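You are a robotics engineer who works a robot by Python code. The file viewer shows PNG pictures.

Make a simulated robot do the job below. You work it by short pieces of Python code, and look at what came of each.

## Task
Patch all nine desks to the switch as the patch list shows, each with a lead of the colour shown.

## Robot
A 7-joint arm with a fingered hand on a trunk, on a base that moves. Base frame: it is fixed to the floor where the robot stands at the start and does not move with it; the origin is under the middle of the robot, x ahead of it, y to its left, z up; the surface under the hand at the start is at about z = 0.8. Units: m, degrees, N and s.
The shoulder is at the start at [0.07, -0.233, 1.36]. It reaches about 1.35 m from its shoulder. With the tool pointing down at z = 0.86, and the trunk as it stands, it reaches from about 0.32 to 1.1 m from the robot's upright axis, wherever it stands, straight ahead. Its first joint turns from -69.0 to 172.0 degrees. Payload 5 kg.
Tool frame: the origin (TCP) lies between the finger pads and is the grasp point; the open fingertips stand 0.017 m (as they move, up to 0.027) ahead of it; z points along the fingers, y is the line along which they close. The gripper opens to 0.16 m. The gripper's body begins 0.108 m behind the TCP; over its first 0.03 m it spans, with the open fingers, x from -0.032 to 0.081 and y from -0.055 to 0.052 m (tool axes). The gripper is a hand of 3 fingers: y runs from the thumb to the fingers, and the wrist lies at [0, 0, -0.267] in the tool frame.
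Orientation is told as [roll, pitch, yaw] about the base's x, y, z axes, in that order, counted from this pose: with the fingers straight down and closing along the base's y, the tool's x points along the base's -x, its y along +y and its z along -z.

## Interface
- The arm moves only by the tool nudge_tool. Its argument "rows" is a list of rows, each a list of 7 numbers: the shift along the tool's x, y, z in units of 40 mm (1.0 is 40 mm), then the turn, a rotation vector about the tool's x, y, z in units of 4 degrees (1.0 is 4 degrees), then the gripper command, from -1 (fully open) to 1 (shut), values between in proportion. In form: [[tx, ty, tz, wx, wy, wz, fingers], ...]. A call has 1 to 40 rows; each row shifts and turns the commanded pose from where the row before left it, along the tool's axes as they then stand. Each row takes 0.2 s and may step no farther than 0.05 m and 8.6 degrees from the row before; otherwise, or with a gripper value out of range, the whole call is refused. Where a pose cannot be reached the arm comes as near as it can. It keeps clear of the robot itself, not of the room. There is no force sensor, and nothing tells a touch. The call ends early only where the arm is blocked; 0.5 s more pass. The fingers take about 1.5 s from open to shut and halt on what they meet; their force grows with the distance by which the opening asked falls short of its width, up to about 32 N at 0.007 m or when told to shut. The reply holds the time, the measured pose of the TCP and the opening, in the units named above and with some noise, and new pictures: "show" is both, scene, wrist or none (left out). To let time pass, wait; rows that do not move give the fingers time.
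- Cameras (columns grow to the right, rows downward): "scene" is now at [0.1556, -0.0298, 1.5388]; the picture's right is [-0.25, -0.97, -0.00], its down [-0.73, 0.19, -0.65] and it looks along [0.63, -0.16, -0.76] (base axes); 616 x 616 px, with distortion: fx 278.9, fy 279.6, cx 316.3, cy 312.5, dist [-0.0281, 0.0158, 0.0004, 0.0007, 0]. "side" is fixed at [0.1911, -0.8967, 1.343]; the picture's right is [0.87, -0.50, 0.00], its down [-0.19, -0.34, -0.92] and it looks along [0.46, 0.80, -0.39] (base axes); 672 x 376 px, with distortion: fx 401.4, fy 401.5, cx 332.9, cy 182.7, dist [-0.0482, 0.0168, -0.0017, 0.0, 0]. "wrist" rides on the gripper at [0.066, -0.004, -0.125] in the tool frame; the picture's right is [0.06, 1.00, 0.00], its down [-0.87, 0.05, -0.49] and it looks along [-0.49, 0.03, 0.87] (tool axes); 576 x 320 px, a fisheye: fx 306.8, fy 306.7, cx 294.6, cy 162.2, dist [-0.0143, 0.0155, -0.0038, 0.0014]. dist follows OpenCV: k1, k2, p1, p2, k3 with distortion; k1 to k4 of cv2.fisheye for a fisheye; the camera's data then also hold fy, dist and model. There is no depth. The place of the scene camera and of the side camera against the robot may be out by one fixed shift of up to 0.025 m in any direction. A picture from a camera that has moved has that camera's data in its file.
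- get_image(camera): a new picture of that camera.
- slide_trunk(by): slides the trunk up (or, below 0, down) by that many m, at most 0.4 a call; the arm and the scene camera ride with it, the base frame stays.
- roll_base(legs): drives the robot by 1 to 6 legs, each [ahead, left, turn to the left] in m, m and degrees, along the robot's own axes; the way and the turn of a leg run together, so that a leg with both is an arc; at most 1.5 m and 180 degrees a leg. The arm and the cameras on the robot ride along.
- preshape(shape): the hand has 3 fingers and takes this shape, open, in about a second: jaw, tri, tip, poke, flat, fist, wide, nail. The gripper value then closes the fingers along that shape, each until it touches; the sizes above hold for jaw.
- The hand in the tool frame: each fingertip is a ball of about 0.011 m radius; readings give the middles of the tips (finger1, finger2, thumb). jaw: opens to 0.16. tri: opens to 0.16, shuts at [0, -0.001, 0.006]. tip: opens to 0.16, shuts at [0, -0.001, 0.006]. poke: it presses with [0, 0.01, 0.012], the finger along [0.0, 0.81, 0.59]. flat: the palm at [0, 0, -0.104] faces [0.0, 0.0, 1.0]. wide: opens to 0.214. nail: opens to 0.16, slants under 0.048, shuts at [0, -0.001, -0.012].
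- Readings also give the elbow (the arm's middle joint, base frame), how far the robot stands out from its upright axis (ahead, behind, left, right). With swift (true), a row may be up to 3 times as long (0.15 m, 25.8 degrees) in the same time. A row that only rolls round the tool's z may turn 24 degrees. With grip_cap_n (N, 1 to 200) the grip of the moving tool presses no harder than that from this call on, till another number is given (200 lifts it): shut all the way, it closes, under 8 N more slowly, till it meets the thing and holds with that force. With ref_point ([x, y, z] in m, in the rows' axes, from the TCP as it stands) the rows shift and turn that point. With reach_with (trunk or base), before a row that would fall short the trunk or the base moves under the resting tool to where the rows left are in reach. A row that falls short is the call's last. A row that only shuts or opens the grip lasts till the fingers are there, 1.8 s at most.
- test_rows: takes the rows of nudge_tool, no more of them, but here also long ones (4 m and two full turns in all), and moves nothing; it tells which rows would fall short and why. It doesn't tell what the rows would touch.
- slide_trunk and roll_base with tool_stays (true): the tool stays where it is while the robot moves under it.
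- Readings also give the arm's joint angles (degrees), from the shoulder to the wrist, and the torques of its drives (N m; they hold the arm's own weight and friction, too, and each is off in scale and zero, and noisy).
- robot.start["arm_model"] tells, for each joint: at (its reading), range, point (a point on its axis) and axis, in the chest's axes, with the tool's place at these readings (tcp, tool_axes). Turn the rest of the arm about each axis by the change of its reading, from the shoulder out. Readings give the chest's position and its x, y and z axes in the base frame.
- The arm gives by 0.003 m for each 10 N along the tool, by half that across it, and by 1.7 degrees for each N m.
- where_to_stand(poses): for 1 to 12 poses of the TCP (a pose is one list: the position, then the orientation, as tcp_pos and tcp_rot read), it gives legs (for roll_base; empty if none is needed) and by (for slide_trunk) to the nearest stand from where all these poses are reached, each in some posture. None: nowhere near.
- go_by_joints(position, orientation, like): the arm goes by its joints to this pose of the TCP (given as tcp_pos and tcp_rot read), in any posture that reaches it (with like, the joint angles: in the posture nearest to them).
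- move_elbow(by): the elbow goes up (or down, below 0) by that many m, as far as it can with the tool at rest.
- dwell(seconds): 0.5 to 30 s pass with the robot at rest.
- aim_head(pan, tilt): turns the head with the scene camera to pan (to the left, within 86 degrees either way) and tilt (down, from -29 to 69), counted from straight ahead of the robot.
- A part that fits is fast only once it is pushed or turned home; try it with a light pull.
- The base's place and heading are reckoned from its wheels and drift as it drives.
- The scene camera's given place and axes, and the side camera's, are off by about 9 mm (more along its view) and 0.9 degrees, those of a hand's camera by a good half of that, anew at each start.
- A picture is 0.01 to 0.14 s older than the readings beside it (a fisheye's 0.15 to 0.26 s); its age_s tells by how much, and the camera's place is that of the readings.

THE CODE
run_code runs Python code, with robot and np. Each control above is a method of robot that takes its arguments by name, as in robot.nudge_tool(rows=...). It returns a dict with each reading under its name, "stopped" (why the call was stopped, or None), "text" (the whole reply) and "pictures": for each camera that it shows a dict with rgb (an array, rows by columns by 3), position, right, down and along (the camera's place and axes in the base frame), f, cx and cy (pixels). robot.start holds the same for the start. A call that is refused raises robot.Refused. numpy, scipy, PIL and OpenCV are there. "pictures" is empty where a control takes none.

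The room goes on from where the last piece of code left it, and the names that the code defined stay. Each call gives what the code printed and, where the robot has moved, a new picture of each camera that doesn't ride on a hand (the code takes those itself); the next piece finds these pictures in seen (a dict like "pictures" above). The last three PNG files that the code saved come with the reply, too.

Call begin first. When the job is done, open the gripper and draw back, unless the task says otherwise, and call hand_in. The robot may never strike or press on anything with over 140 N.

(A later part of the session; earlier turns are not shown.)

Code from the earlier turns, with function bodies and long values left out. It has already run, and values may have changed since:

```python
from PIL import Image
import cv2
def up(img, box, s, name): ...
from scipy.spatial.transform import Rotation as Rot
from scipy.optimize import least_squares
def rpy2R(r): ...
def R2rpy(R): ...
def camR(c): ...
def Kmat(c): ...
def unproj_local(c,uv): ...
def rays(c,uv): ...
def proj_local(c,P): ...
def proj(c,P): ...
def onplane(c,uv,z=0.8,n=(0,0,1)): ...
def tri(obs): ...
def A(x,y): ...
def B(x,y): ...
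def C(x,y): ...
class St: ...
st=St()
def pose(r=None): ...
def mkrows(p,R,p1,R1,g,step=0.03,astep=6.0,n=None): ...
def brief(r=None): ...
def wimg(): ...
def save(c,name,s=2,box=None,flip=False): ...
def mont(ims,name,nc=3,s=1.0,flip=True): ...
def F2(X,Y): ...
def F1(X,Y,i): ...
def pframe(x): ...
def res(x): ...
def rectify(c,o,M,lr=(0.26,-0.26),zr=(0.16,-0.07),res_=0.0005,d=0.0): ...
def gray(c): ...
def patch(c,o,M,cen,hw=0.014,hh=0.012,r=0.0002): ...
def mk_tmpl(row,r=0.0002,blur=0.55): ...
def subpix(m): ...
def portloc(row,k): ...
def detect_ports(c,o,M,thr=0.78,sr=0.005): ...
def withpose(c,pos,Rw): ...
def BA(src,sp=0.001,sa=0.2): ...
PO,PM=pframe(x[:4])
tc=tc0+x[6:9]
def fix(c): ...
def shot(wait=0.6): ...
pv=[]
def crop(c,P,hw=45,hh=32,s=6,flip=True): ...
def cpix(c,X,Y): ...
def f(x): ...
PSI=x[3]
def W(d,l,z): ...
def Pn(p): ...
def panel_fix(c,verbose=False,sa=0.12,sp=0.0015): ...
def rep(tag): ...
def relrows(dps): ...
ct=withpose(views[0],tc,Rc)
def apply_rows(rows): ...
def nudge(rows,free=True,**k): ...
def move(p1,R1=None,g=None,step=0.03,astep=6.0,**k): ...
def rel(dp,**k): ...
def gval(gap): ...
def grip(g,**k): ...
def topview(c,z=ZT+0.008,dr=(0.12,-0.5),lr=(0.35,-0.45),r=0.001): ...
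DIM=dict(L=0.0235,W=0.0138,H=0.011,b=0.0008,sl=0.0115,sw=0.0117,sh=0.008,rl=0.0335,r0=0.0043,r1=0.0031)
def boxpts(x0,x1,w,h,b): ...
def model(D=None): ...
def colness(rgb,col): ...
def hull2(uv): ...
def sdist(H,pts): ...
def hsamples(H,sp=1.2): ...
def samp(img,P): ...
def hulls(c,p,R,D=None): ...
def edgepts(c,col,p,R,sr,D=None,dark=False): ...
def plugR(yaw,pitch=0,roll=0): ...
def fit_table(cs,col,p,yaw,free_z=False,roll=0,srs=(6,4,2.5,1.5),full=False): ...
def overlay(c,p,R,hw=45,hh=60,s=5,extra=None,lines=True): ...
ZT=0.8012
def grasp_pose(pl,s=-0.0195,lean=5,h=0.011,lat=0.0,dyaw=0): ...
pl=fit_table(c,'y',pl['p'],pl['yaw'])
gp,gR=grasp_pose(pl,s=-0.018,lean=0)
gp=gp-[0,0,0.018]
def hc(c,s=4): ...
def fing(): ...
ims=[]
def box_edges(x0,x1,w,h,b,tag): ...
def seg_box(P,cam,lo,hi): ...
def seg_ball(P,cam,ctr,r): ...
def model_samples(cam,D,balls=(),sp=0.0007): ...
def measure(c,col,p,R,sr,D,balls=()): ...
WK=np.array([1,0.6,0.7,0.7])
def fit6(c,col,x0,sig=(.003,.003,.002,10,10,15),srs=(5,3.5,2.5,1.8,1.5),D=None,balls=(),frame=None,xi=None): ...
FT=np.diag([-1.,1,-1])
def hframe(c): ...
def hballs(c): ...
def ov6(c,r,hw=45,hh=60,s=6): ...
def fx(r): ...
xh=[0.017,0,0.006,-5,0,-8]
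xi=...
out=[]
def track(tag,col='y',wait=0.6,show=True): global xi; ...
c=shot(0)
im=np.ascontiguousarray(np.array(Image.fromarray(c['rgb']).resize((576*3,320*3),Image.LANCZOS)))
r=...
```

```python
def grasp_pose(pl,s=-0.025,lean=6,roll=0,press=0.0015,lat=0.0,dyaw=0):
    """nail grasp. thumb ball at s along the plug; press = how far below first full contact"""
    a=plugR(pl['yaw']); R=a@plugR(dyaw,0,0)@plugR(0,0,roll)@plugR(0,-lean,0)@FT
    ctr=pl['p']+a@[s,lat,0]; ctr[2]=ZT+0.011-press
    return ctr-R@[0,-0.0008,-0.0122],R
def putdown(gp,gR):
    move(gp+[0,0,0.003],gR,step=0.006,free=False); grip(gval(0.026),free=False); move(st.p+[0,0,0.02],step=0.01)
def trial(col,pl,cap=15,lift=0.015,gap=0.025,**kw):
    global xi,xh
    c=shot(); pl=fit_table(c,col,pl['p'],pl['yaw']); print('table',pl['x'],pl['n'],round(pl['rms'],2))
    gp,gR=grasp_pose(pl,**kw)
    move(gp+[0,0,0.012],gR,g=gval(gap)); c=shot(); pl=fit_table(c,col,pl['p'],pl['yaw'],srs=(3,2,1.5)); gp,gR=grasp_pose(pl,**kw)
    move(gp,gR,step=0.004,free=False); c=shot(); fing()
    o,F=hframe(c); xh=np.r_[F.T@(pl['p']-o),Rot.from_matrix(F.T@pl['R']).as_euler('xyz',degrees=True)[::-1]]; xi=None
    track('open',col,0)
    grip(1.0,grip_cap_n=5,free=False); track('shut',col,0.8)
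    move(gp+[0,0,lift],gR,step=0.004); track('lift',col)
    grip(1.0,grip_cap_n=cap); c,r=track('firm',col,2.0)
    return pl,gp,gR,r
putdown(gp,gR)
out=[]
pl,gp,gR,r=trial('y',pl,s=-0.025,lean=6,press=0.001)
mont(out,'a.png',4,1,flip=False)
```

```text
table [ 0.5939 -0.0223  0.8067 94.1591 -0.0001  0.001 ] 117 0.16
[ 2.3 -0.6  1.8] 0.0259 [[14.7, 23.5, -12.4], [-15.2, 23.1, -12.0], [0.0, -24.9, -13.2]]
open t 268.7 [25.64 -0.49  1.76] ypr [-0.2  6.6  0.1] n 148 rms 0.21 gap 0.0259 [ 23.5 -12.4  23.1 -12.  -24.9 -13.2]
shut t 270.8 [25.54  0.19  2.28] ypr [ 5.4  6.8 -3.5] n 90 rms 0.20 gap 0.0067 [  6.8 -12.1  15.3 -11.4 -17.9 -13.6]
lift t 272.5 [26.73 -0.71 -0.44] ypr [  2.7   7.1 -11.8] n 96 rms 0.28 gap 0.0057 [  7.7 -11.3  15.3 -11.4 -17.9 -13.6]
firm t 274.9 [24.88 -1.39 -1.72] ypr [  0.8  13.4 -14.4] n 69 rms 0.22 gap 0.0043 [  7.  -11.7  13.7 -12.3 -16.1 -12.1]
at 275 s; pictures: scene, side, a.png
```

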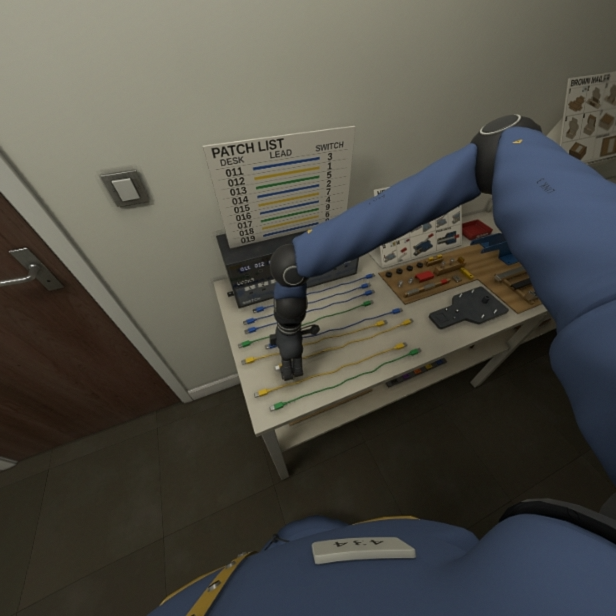

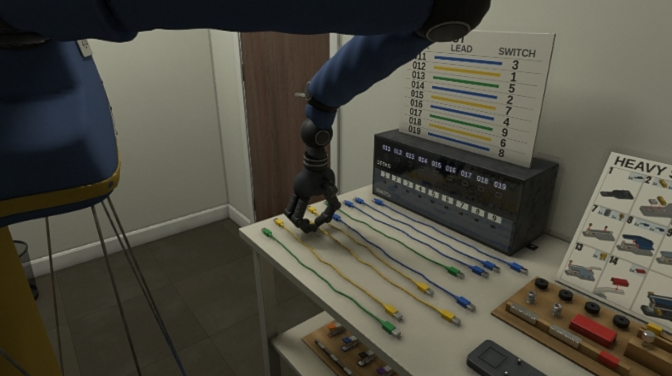

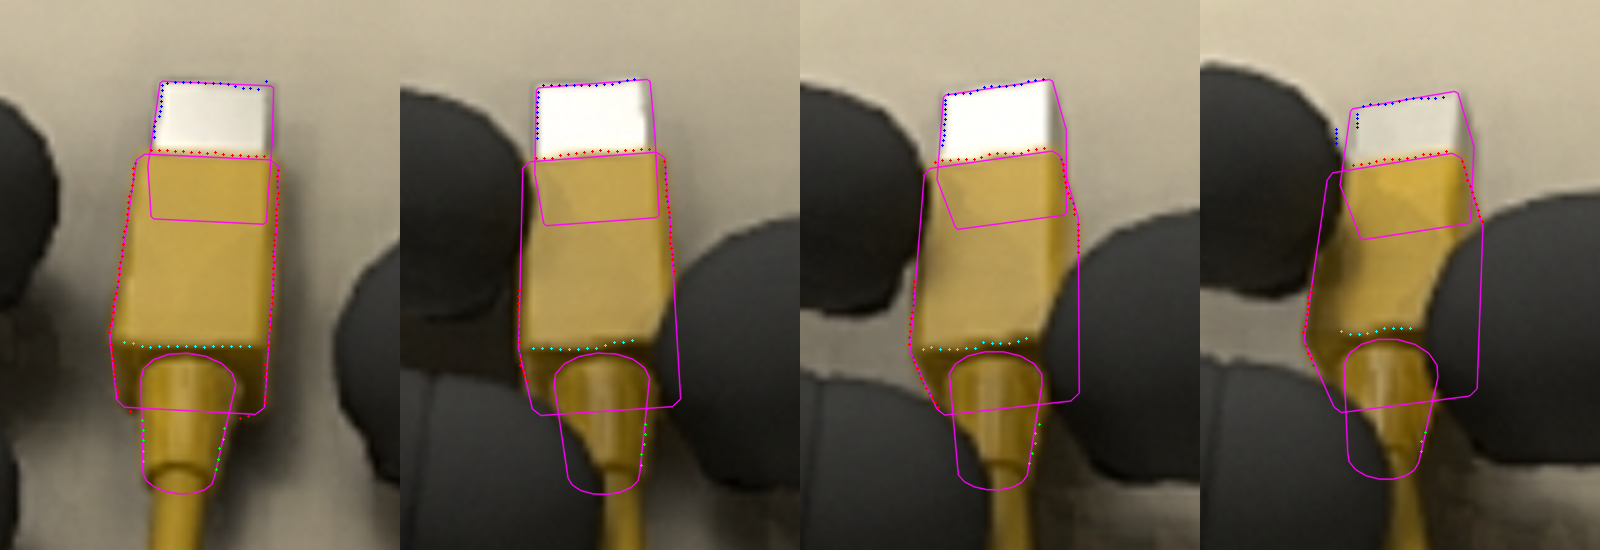

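```python
out=[]
xh=r['x'].copy()
track('now'); track('5s',wait=5); c,r=track('15s',wait=10)
out.append(overlay(c,r['p'],r['R'],40,55,5,lines=False))
mont(out,'a.png',4,1,flip=False)
```

```text
now t 275.5 [25.02 -1.42 -1.92] ypr [  0.5  13.3 -14.4] n 69 rms 0.26 gap 0.0043 [  7.  -11.7  13.7 -12.3 -16.1 -12.1]
5s t 280.5 [25.41 -1.45 -2.41] ypr [  0.2  13.  -14.8] n 70 rms 0.27 gap 0.0043 [  7.  -11.7  13.7 -12.3 -16.1 -12.1]
15s t 290.5 [24.95 -1.36 -1.82] ypr [  0.8  13.3 -14.9] n 68 rms 0.22 gap 0.0043 [  7.  -11.7  13.7 -12.3 -16.1 -12.1]
at 291 s; pictures: scene, side, a.png
```

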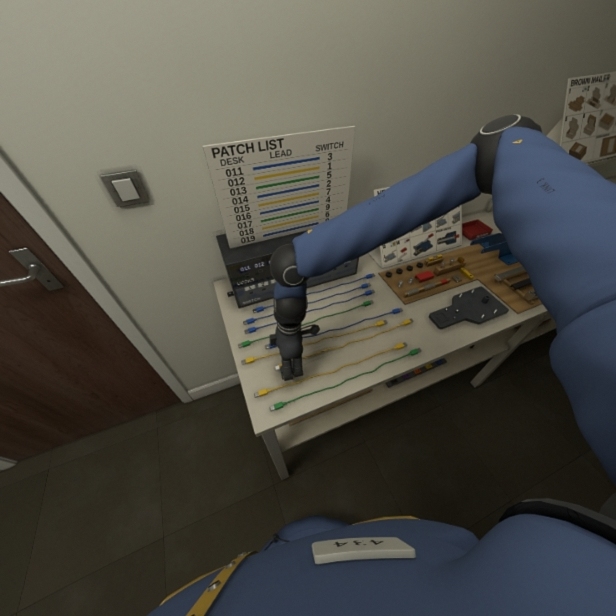

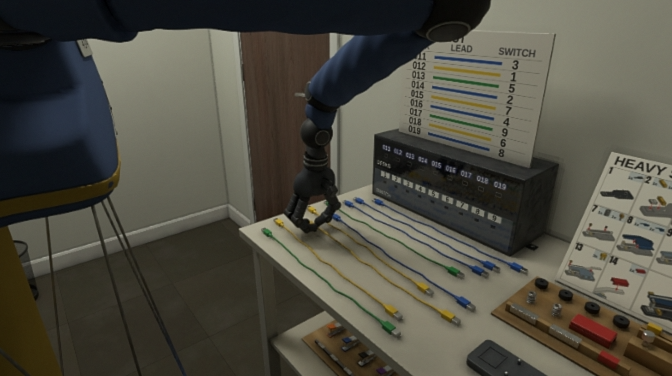

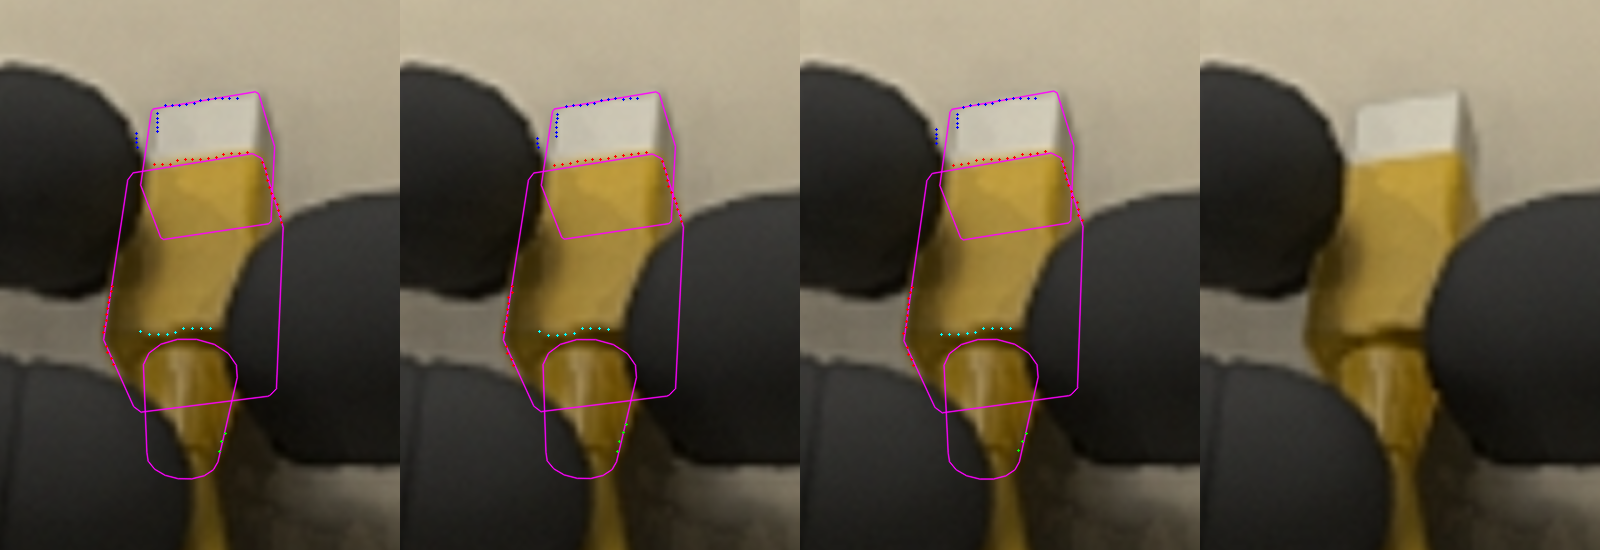

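```python
def setdown(r):
    # level the plug, put it on the table, open
    global xi
    Rp=st.R@FT@plugR(*r['x'][3:]); yaw=np.degrees(np.arctan2(Rp[1,0],Rp[0,0]))
    pp=st.p+st.R@FT@r['x'][:3]
    low=min((pp+m@Rp.T)[:,2].min() for m in model())
    tipz=min((st.p+st.R@t)[2] for t in np.array(st.r['fingertips']))-0.011
    move(st.p-[0,0,min(low,tipz)-ZT-0.001],step=0.005,free=False); grip(gval(0.026),free=False); move(st.p+[0,0,0.018],step=0.01)
    return dict(p=pp,yaw=yaw)
res=[]
out=[]
for kw in [dict(s=-0.022,lean=4,roll=-3,press=-0.002),dict(s=-0.022,lean=4,roll=0,press=0.002),dict(s=-0.024,lean=3,roll=-2,press=0.001)]:
    pl=setdown(r); print(kw)
    n=len(out)
    pl,gp,gR,r=trial('y',pl,lift=0.010,**kw); del out[n]
    if r is None or st.r['finger_gap']<0.002: break
mont(out,'a.png',3,1,flip=False)
```

```text
{'s': -0.022, 'lean': 4, 'roll': -3, 'press': -0.002}
table [ 0.5923 -0.0228  0.8067 97.6343 -0.0004 -0.0005] 110 0.13
[ 0.7  0.3 -0.3] 0.0248 [[15.2, 22.5, -11.1], [-14.2, 23.3, -12.0], [0.8, -25.1, -12.9]]
open t 296.7 [22.16 -0.58  1.39] ypr [0.3 6.1 3.1] n 158 rms 0.20 gap 0.0248 [ 22.5 -11.1  23.3 -12.  -25.1 -12.9]
shut t 298.8 [21.32 -3.04  1.96] ypr [-4.6  7.2  1.4] n 75 rms 0.25 gap 0.0051 [ 10.1 -12.7  13.  -10.9 -16.8 -13.5]
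lift t 300.5 [21.19 -3.56 -1.15] ypr [ -5.3  10.  -15.3] n 76 rms 0.22 gap 0.0048 [  9.5 -11.6  13.  -10.9 -16.8 -13.5]
firm t 303.2 [21.19 -1.94 -2.37] ypr [-1.2 12.2 -8.4] n 69 rms 0.29 gap 0.0028 [  9.8 -10.7  13.  -10.9 -16.6 -13. ]
{'s': -0.022, 'lean': 4, 'roll': 0, 'press': 0.002}
table [ 0.5948 -0.0209  0.8067 95.1201  0.0001  0.0004] 111 0.15
[0.6 0.  0.6] 0.0255 [[15.3, 23.6, -11.8], [-14.9, 22.8, -12.1], [-0.5, -23.9, -12.8]]
open t 308.9 [23.07 -0.46  4.35] ypr [-0.4  5.8  1.1] n 147 rms 0.19 gap 0.0255 [ 23.6 -11.8  22.8 -12.1 -23.9 -12.8]
shut t 310.9 [25.5  -1.23  2.51] ypr [-0.3  4.1 -2.7] n 96 rms 0.18 gap 0.008 [ 10.  -12.6  14.6 -12.  -18.1 -13.7]
lift t 312.4 [24.7  -2.11  3.32] ypr [-2.3  2.3 -7.4] n 97 rms 0.15 gap 0.0077 [  9.6 -11.5  14.6 -12.  -18.1 -13.7]
firm t 315.1 [24.84 -1.77  3.09] ypr [-2.   2.2 -5.6] n 87 rms 0.14 gap 0.0053 [ 10.  -11.7  14.3 -11.3 -17.1 -13.6]
{'s': -0.024, 'lean': 3, 'roll': -2, 'press': 0.001}
table [ 0.5974 -0.0205  0.8067 93.5217  0.     -0.0003] 115 0.14
[-1.3 -0.8  1.2] 0.0256 [[14.6, 23.1, -11.7], [-14.7, 23.9, -11.9], [-0.5, -24.4, -13.6]]
open t 322.0 [23.53 -0.96  3.75] ypr [-0.2  4.   1. ] n 149 rms 0.19 gap 0.0256 [ 23.1 -11.7  23.9 -11.9 -24.4 -13.6]
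shut t 324.6 [24.34 -2.14  3.25] ypr [-3.2  4.2 -2.2] n 95 rms 0.27 gap 0.0071 [ 11.7 -11.8  13.9 -12.7 -17.4 -13.1]
lift t 326.1 [24.31 -2.37  2.97] ypr [-4.1  3.  -5.7] n 99 rms 0.26 gap 0.0067 [ 11.7 -11.8  15.1 -11.9 -17.4 -13.1]
firm t 328.6 [25.01 -2.13  2.59] ypr [-4.4  3.2 -4.9] n 88 rms 0.26 gap 0.0062 [ 10.  -11.8  14.4 -12.4 -16.8 -14.2]
at 329 s; pictures: scene, side, a.png
```

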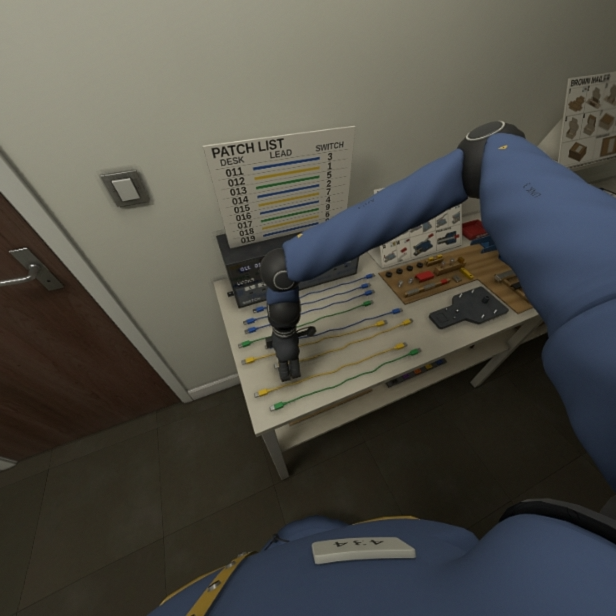

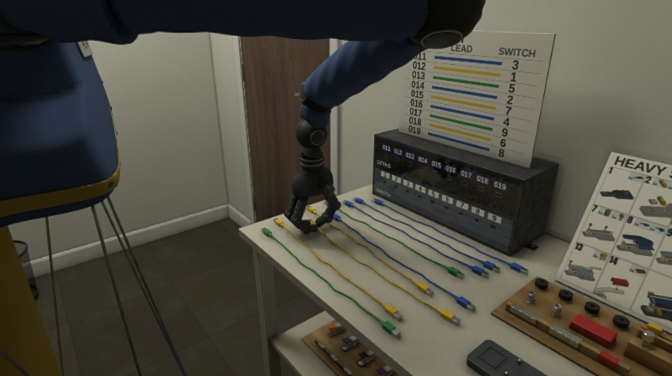

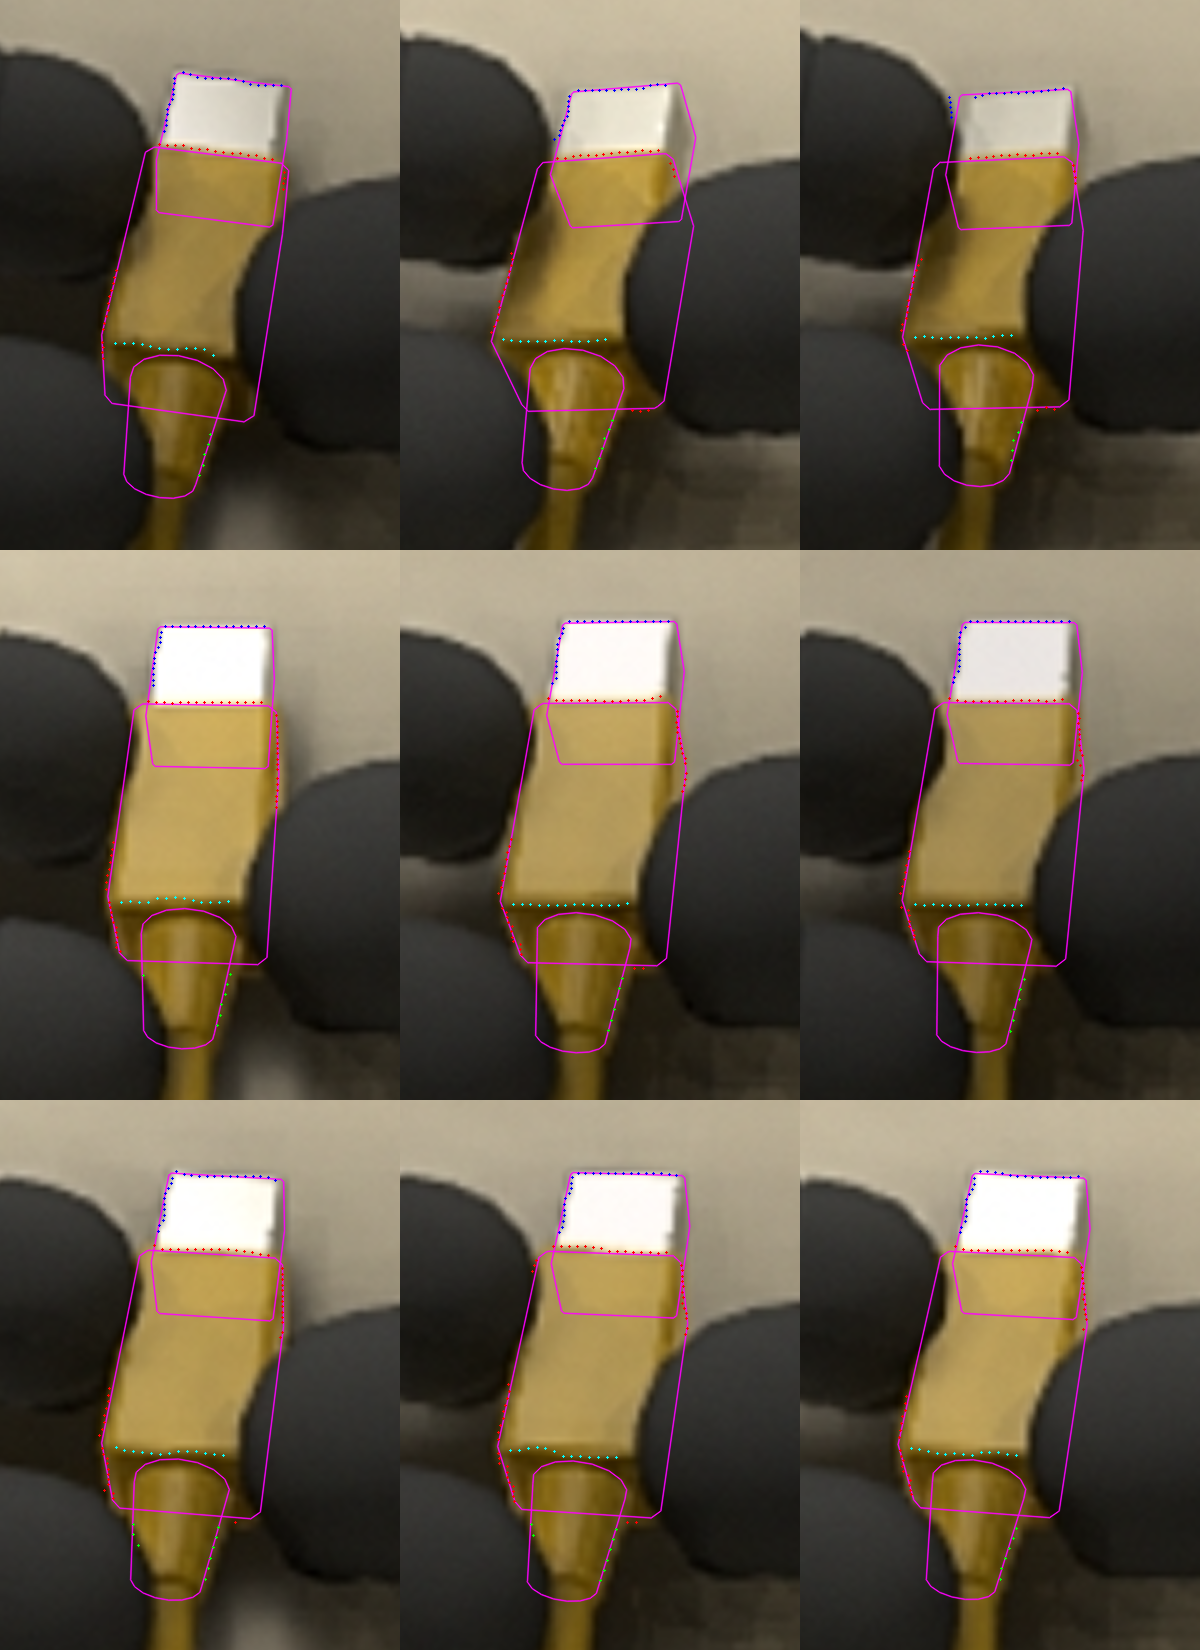

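```python
pl=setdown(r); grip(gval(0.045))
c=shot(); pl=fit_table(c,'y',pl['p'],pl['yaw']); print(pl['x'])
cal=[]
for kw,dz in [(dict(s=-0.024,lean=3),0.008),(dict(s=-0.024,lean=12,roll=8),0.02),(dict(s=-0.01,lean=-10,roll=-8),0.02),(dict(s=-0.01,lean=20,roll=0,dyaw=15),0.022),(dict(s=-0.02,lean=5,roll=0,dyaw=-20),0.016),(dict(s=0.01,lean=0,roll=0,dyaw=-45),0.016),(dict(s=-0.02,lean=25,roll=0,dyaw=-10),0.022)]:
    gp,gR=grasp_pose(pl,**kw); move(gp+[0,0,dz],gR); cal.append(shot())
move(st.p+[0,0,0.03],rpy2R([0,-5,pl['yaw']]))
cal+=[pv[1],pv[2],pv[3]]
inits=[np.r_[pl['p'],pl['yaw'],0,0]]*7+[np.r_[0.5927,-0.0273,0.8067,99.5,0,0]]*2+[np.r_[0.5925,-0.0249,0.8067,99.4,0,0]]
keys=['L','W','H','b','sl','sw','sh','r0','r1']
D=dict(DIM)
for it in range(3):
    fits=[fit6(c,'y',x0,sig=(.003,.003,.003,2,.6,.6),D=D,balls=hballs(c)) for c,x0 in zip(cal,inits)]
    def Pof(P,K,D0,D1):
        # move the sample points with the sizes
        Q=P.copy(); B=K<2; S_=K==2; Cn=K==3
        Q[B]=P[B]*[D1['L']/D0['L'],D1['W']/D0['W'],D1['H']/D0['H']]
        Q[S_]=P[S_]*[D1['sl']/D0['sl'],D1['sw']/D0['sw'],D1['sh']/D0['sh']]
        Q[Cn]=P[Cn]*[1,D1['r0']/D0['r0'],D1['r0']/D0['r0']]
        return Q
    ks=['L','W','H','sl','sw','sh','r0']
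    def f(x):
        D1=dict(D); D1.update(zip(ks,x[:7])); o=[]
        for i,(c,ft) in enumerate(zip(cal,fits)):
            e=x[11+5*i:16+5*i]; base=x[7:10] if i<7 else inits[i][:3]
            p=base+e[:3]; R=plugR((x[10] if i<7 else 99.5)+e[3],e[4],0)
            o+=list(((proj(c,p+Pof(ft['P'],ft['K'],D,D1)@R.T)-ft['q'])*ft['nrm']).sum(1)/0.3*WK[ft['K']]*0.4)
            o+=list(e[:3]/(0.0007 if i<7 else 0.0012))+[e[3]/0.3,e[4]/0.2]
        return np.array(o)
    s=least_squares(f,np.r_[[D[k] for k in ks],pl['p'],pl['yaw'],np.zeros(5*len(cal))],x_scale=np.r_[[1e-3]*10,1,np.tile([1e-3]*3+[1,1],len(cal))],loss='soft_l1',f_scale=0.5)
    D['r1']*=s.x[6]/D['r0']; D.update(zip(ks,s.x[:7])); print({k:round(v*1000,2) for k,v in D.items()},s.x[7:11],s.cost)
outs=[]
for c,x0 in zip(cal,inits):
    ft=fit6(c,'y',x0,sig=(.01,.01,.01,10,10,10),D=D,balls=hballs(c)); print(fx(ft)); outs.append(ov6(c,ft,50,55,4))
mont(outs[:8],'a.png',4,1,flip=False)
```

```text
[ 0.6008 -0.0215  0.8067 89.2143 -0.0002  0.0021]
{'L': np.float64(23.23), 'W': np.float64(13.59), 'H': np.float64(11.12), 'b': 0.8, 'sl': np.float64(11.2), 'sw': np.float64(11.41), 'sh': np.float64(7.46), 'rl': 33.5, 'r0': np.float64(4.13), 'r1': np.float64(2.98)} [ 0.6004 -0.0207  0.8059 88.9093] 89.5802430717192
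{'L': np.float64(23.24), 'W': np.float64(13.58), 'H': np.float64(11.17), 'b': 0.8, 'sl': np.float64(11.16), 'sw': np.float64(11.39), 'sh': np.float64(7.45), 'rl': 33.5, 'r0': np.float64(4.13), 'r1': np.float64(2.97)} [ 0.6004 -0.0208  0.806  88.9835] 85.91432075931377
{'L': np.float64(23.24), 'W': np.float64(13.58), 'H': np.float64(11.17), 'b': 0.8, 'sl': np.float64(11.15), 'sw': np.float64(11.41), 'sh': np.float64(7.46), 'rl': 33.5, 'r0': np.float64(4.12), 'r1': np.float64(2.97)} [ 0.6004 -0.0208  0.806  88.9709] 83.57246789339891
[600.5  -20.87 805.72] ypr [89.1  1.2 -0.2] n 148 rms 0.19
[599.12 -21.47 805.87] ypr [89.9  1.   4.3] n 146 rms 0.18
[599.76 -20.67 803.83] ypr [89.4  2.2  1.2] n 139 rms 0.14
[600.65 -19.63 805.72] ypr [88.8  0.  -1.5] n 146 rms 0.13
[600.59 -21.4  806.6 ] ypr [89.  -1.3 -0.9] n 143 rms 0.15
[601.43 -20.88 806.88] ypr [89.3 -1.7  0.7] n 138 rms 0.11
[599.75 -21.54 807.19] ypr [88.8 -0.5 -0.7] n 142 rms 0.12
[592.32 -27.58 807.46] ypr [99.   0.4 -3. ] n 187 rms 0.18
[592.9  -27.45 807.06] ypr [99.9 -0.5  0.1] n 180 rms 0.19
[592.64 -25.09 806.51] ypr [99.2  0.3 -1.3] n 149 rms 0.18
at 348 s; pictures: scene, side, a.png
```

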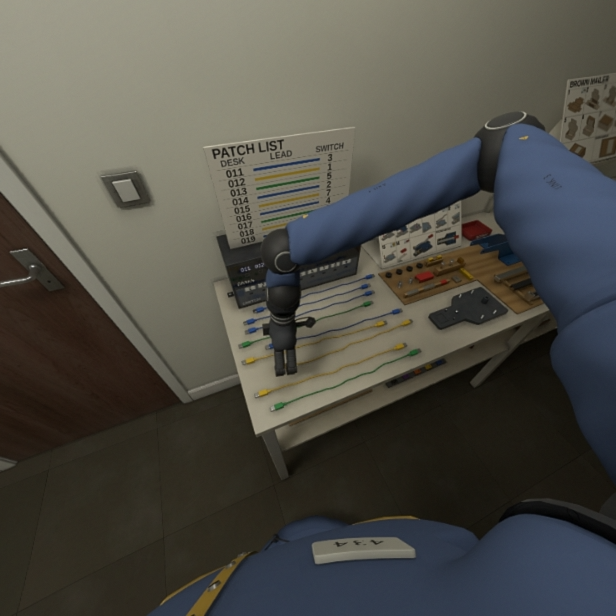

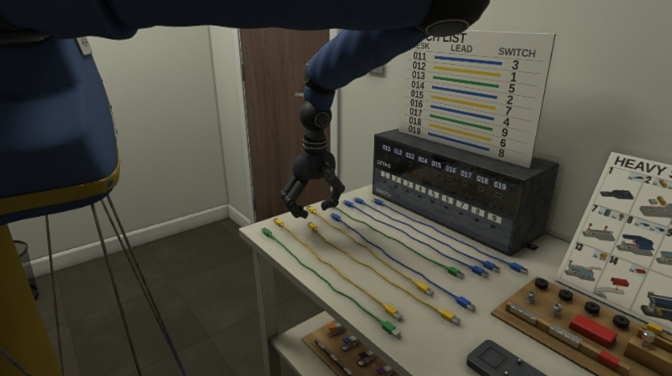

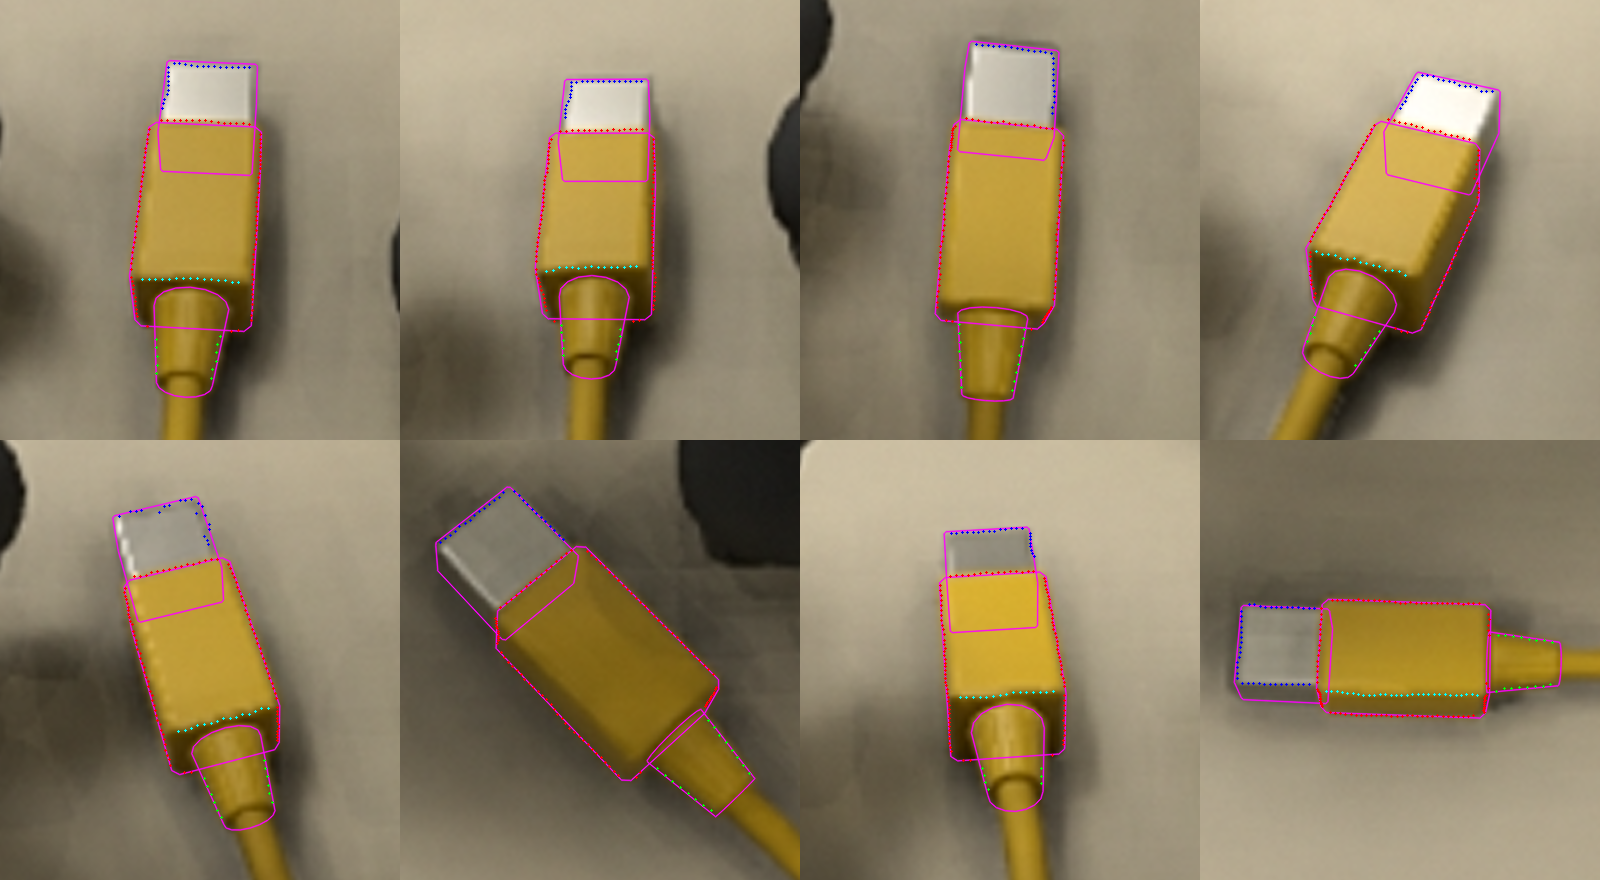

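```python
DIM.update({k:float(v) for k,v in D.items()}); ZT=0.8009
def guess(d,l,dirdeg):
    """boot centre in panel frame and heading relative to the panel normal"""
    yaw=PSI+dirdeg; p=W(d,l,0)+plugR(yaw)@[0.0116,0,0]; p[2]=ZT+0.0055
    return dict(p=p,yaw=yaw)
def goyaw(p1,R1,yaw0,yaw1,**k):
    """move with the turn split so that it goes the stated way round"""
    n=int(np.ceil(abs(yaw1-yaw0)/120)); p0=st.p.copy(); rows=[]; p,R=st.p,st.R
    for i in range(1,n+1):
        pi=p0+(p1-p0)*i/n; Ri=plugR((yaw0-yaw1)*(1-i/n))@R1
        rows+=mkrows(p,R,pi,Ri,st.g,k.get('step',0.03),k.get('astep',8)); p,R=pi,Ri
    return nudge(rows)
def hyaw(R=None):
    a=(st.R if R is None else R)@FT; return np.degrees(np.arctan2(a[1,0],a[0,0]))
def arm(): print('q',st.r['joint angles'],'elbow(panel)',np.round(Pn(st.r['elbow']),3),'tcp(panel)',np.round(Pn(pose()[0]),4),'rpy',st.r['tcp_rot'])
pl=guess(-0.160,-0.194,-90)
gp,gR=grasp_pose(pl,s=-0.023,lean=4)
move(st.p+[0,0,0.05])
move(W(-0.2,-0.05,0.05),[0,-4,PSI],astep=8); arm()
print(robot.test_rows(rows=mkrows(st.p,st.R,gp+[0,0,0.06],gR,st.g,n=6))['text'])
```

```text
q [94.8, 44.2, -109.1, 110.6, -72.0, -5.8, 56.0] elbow(panel) [-0.479 -0.372  0.535] tcp(panel) [-0.2003 -0.0504  0.053 ] rpy [0.0, -3.7, 9.4]
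every row is in reach
fingertips at the last pose, as now bent (base frame): [[0.81, -0.343, 0.869], [0.815, -0.372, 0.872], [0.746, -0.368, 0.872]]
at 351 s; pictures: scene, side
```

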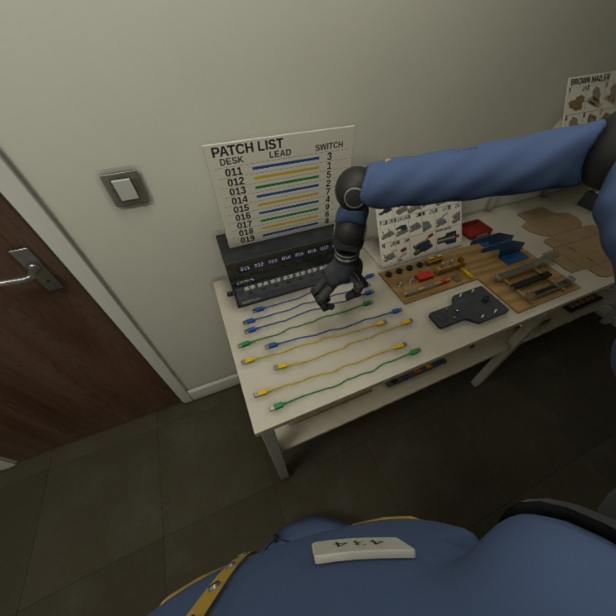

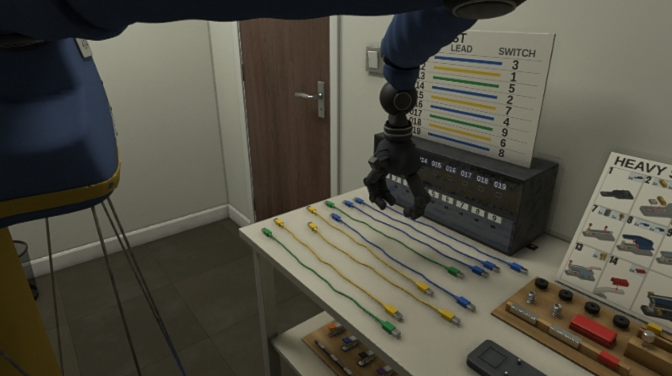

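```python
move(gp+[0,0,0.05],gR,astep=8); arm()
move(gp+[0,0,0.025],gR,g=gval(0.024))
c=shot(); pl=fit_table(c,'g',pl['p'],pl['yaw'],srs=(9,6,4,2.5,1.5)); print(Pn(pl['p']),pl['yaw']-PSI,pl['n'],pl['rms'])
save(c,'a.png',2,flip=True); save(overlay(c,pl['p'],pl['R']),'b.png',1)
```

```text
q [87.9, 46.3, -107.1, 94.1, -74.1, -6.4, 128.0] elbow(panel) [-0.492 -0.383  0.489] tcp(panel) [-0.1593 -0.1835 -0.0115] rpy [0.0, -4.1, -80.2]
[-0.1592 -0.2062 -0.0541] -89.43958896556667 108 0.15401639130045028
at 356 s; pictures: scene, side, a.png, b.png
```

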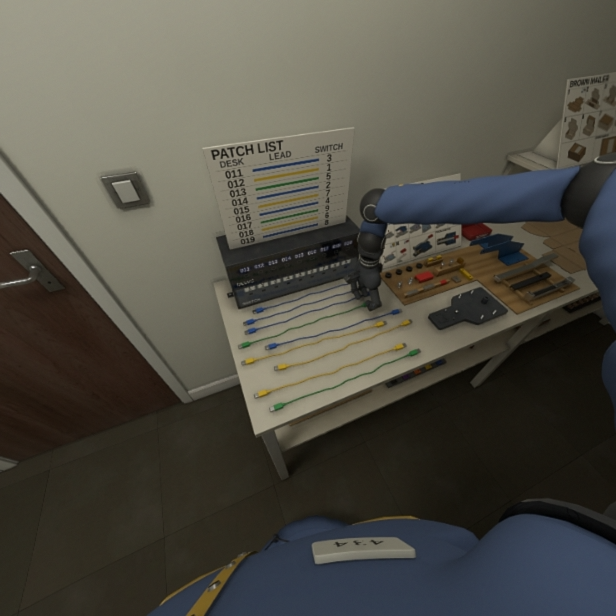

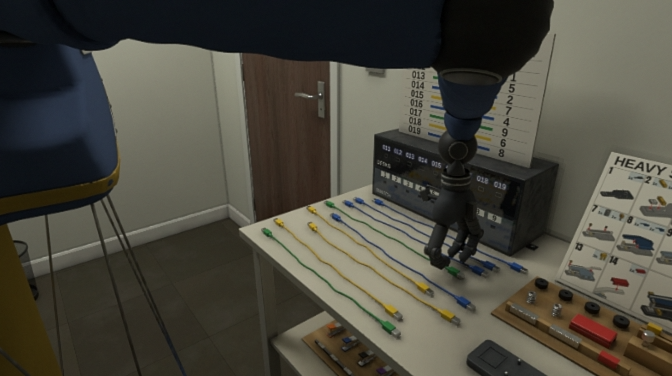

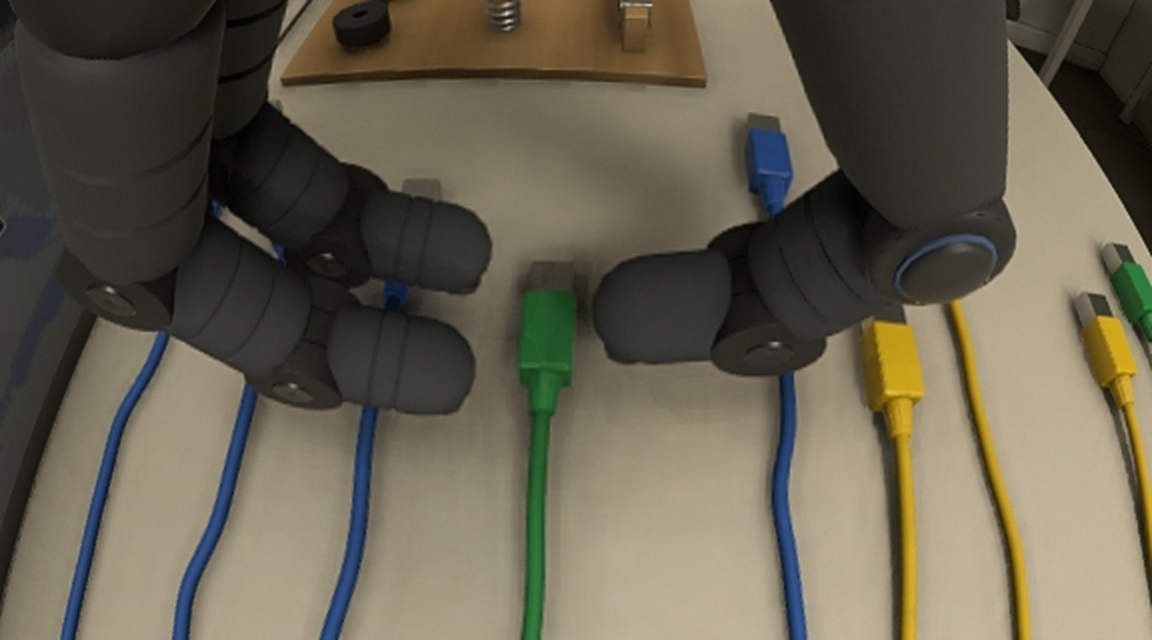

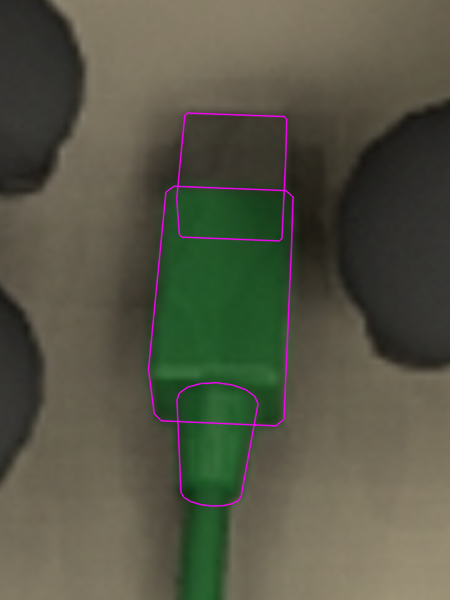

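```python
out=[]; allv=[]
def track(tag,col='y',wait=0.6,show=True):
    global xi
    c=shot(wait); allv.append(c); r=fit6(c,col,xh,balls=hballs(c),frame=hframe(c),xi=xi,srs=(4,2.5,1.8,1.5),sig=(.003,.003,.003,10,10,15))
    if r is None: print(tag,'no fit'); out.append(overlay(c,c['tcp']+c['R']@FT@[.024,0,.003],c['R']@FT,40,55,5,lines=False)); return c,r
    xi=r['x']; print(tag,'t',c['t'],fx(r),'gap',st.r['finger_gap'],np.round(c['tips'][:,1:]*1000,1).ravel())
    if show: out.append(ov6(c,r,40,55,5))
    return c,r
pl,gp,gR,r=trial('g',pl,s=-0.0235,lean=5,press=0.002,gap=0.023,cap=20)
mont(out,'a.png',4,1,flip=False)
```

```text
table [  0.7819  -0.3876   0.8064 -80.3385  -0.0001   0.0005] 106 0.17
[-0.7  0.6  1.1] 0.0234 [[15.4, 20.2, -12.3], [-14.5, 22.3, -11.4], [0.5, -23.9, -13.4]]
open t 359.6 [24.36 -0.64  4.13] ypr [0.1 2.7 0.4] n 145 rms 0.16 gap 0.0234 [ 20.2 -12.3  22.3 -11.4 -23.9 -13.4]
shut t 361.5 [23.6   0.61  5.22] ypr [ 9.2  3.8 -3.3] n 90 rms 0.15 gap 0.0061 [  6.  -12.3  15.4 -11.1 -19.  -11.6]
lift t 363.4 [24.3  -0.41  3.52] ypr [ 5.5  3.3 -6.2] n 79 rms 0.14 gap 0.0052 [  6.3 -12.7  15.4 -11.1 -18.4 -13.3]
firm t 366.0 [24.64 -1.87 -0.29] ypr [  1.2   8.4 -16.2] n 73 rms 0.16 gap 0.0031 [  5.3 -12.2  14.  -12.1 -17.2 -14.1]
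at 366 s; pictures: scene, side, a.png
```

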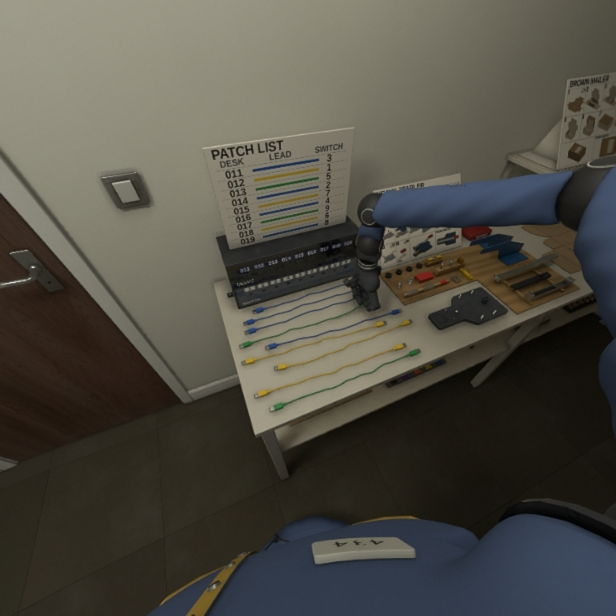

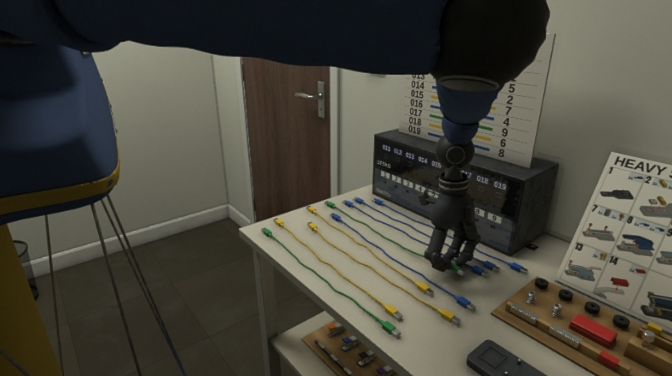

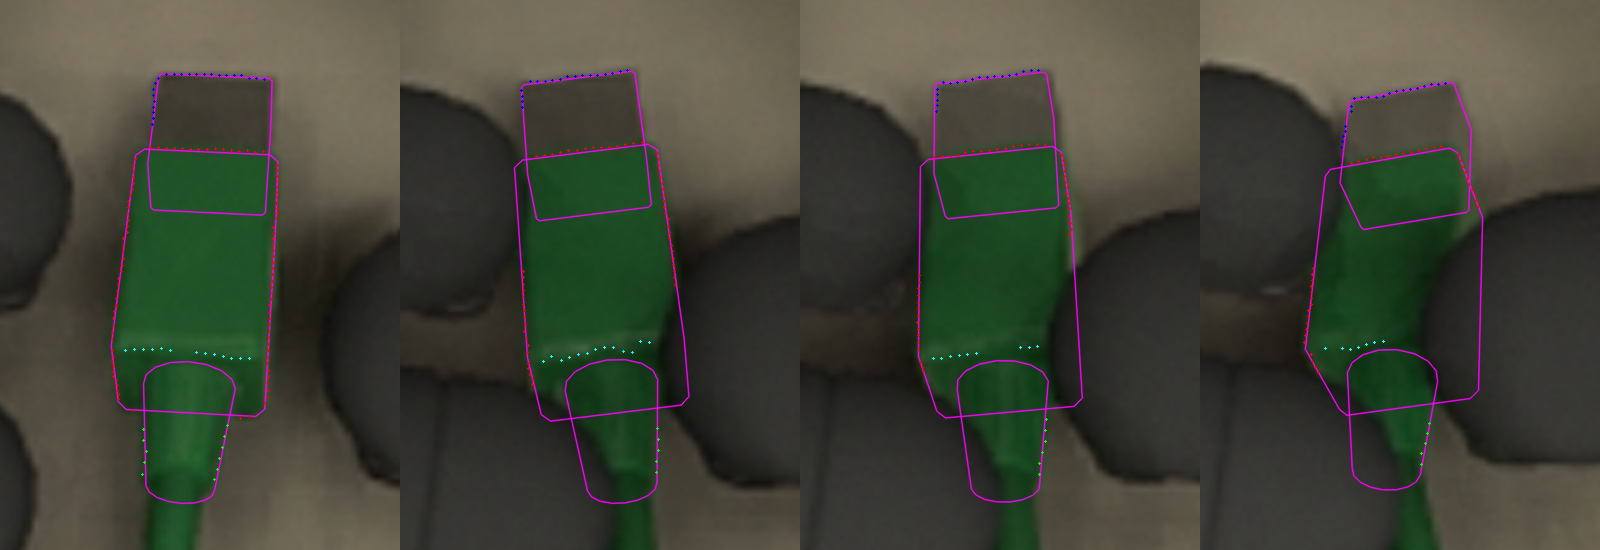

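```python
TIP=0.0127
def hand_for(x,Pd,Rd):
    F=Rd@plugR(*x[3:]).T
    return Pd-F@x[:3],F@FT
def port_pose(row,k,gap,dl=0,dz=0,ang=(0,0,0)):
    return PO+PM@(portloc(row,k)+[-TIP-gap,dl,dz]),PM@plugR(*ang)
xh=r['x'].copy()
move(st.p+[0,0,0.06],step=0.015)
p1,R1=hand_for(xh,*port_pose(0,5,0.08,dl=-0.04,dz=0.02)); move(p1,R1,step=0.015,astep=5); arm()
out=[]; c,r=track('carried','g')
p1,R1=hand_for(r['x'],*port_pose(0,5,0.025)); move(p1,R1,step=0.015,astep=4); arm()
c,r=track('pre','g')
mont(out,'b.png',2,1,flip=False); save(c,'a.png',2,flip=True)
```

```text
q [90.0, 45.8, -109.9, 99.2, -53.0, 2.5, 45.7] elbow(panel) [-0.484 -0.379  0.51 ] tcp(panel) [-0.1168 -0.0359  0.0169] rpy [16.7, -7.6, 5.8]
carried t 372.0 [24.96 -1.48 -1.13] ypr [ -2.1  11.  -14.5] n 41 rms 0.23 gap 0.0013 [  5.6 -11.2  13.  -12.  -15.8 -13.5]
q [89.1, 39.4, -109.6, 93.9, -52.2, -0.2, 43.9] elbow(panel) [-0.439 -0.341  0.492] tcp(panel) [-0.0621  0.0025 -0.0053] rpy [14.0, -11.0, 8.5]
pre t 374.1 [24.81 -1.77 -0.86] ypr [  0.1  10.7 -13.6] n 31 rms 0.15 gap 0.0013 [  5.6 -11.2  13.  -12.  -15.8 -13.5]
at 374 s; pictures: scene, side, b.png, a.png
```

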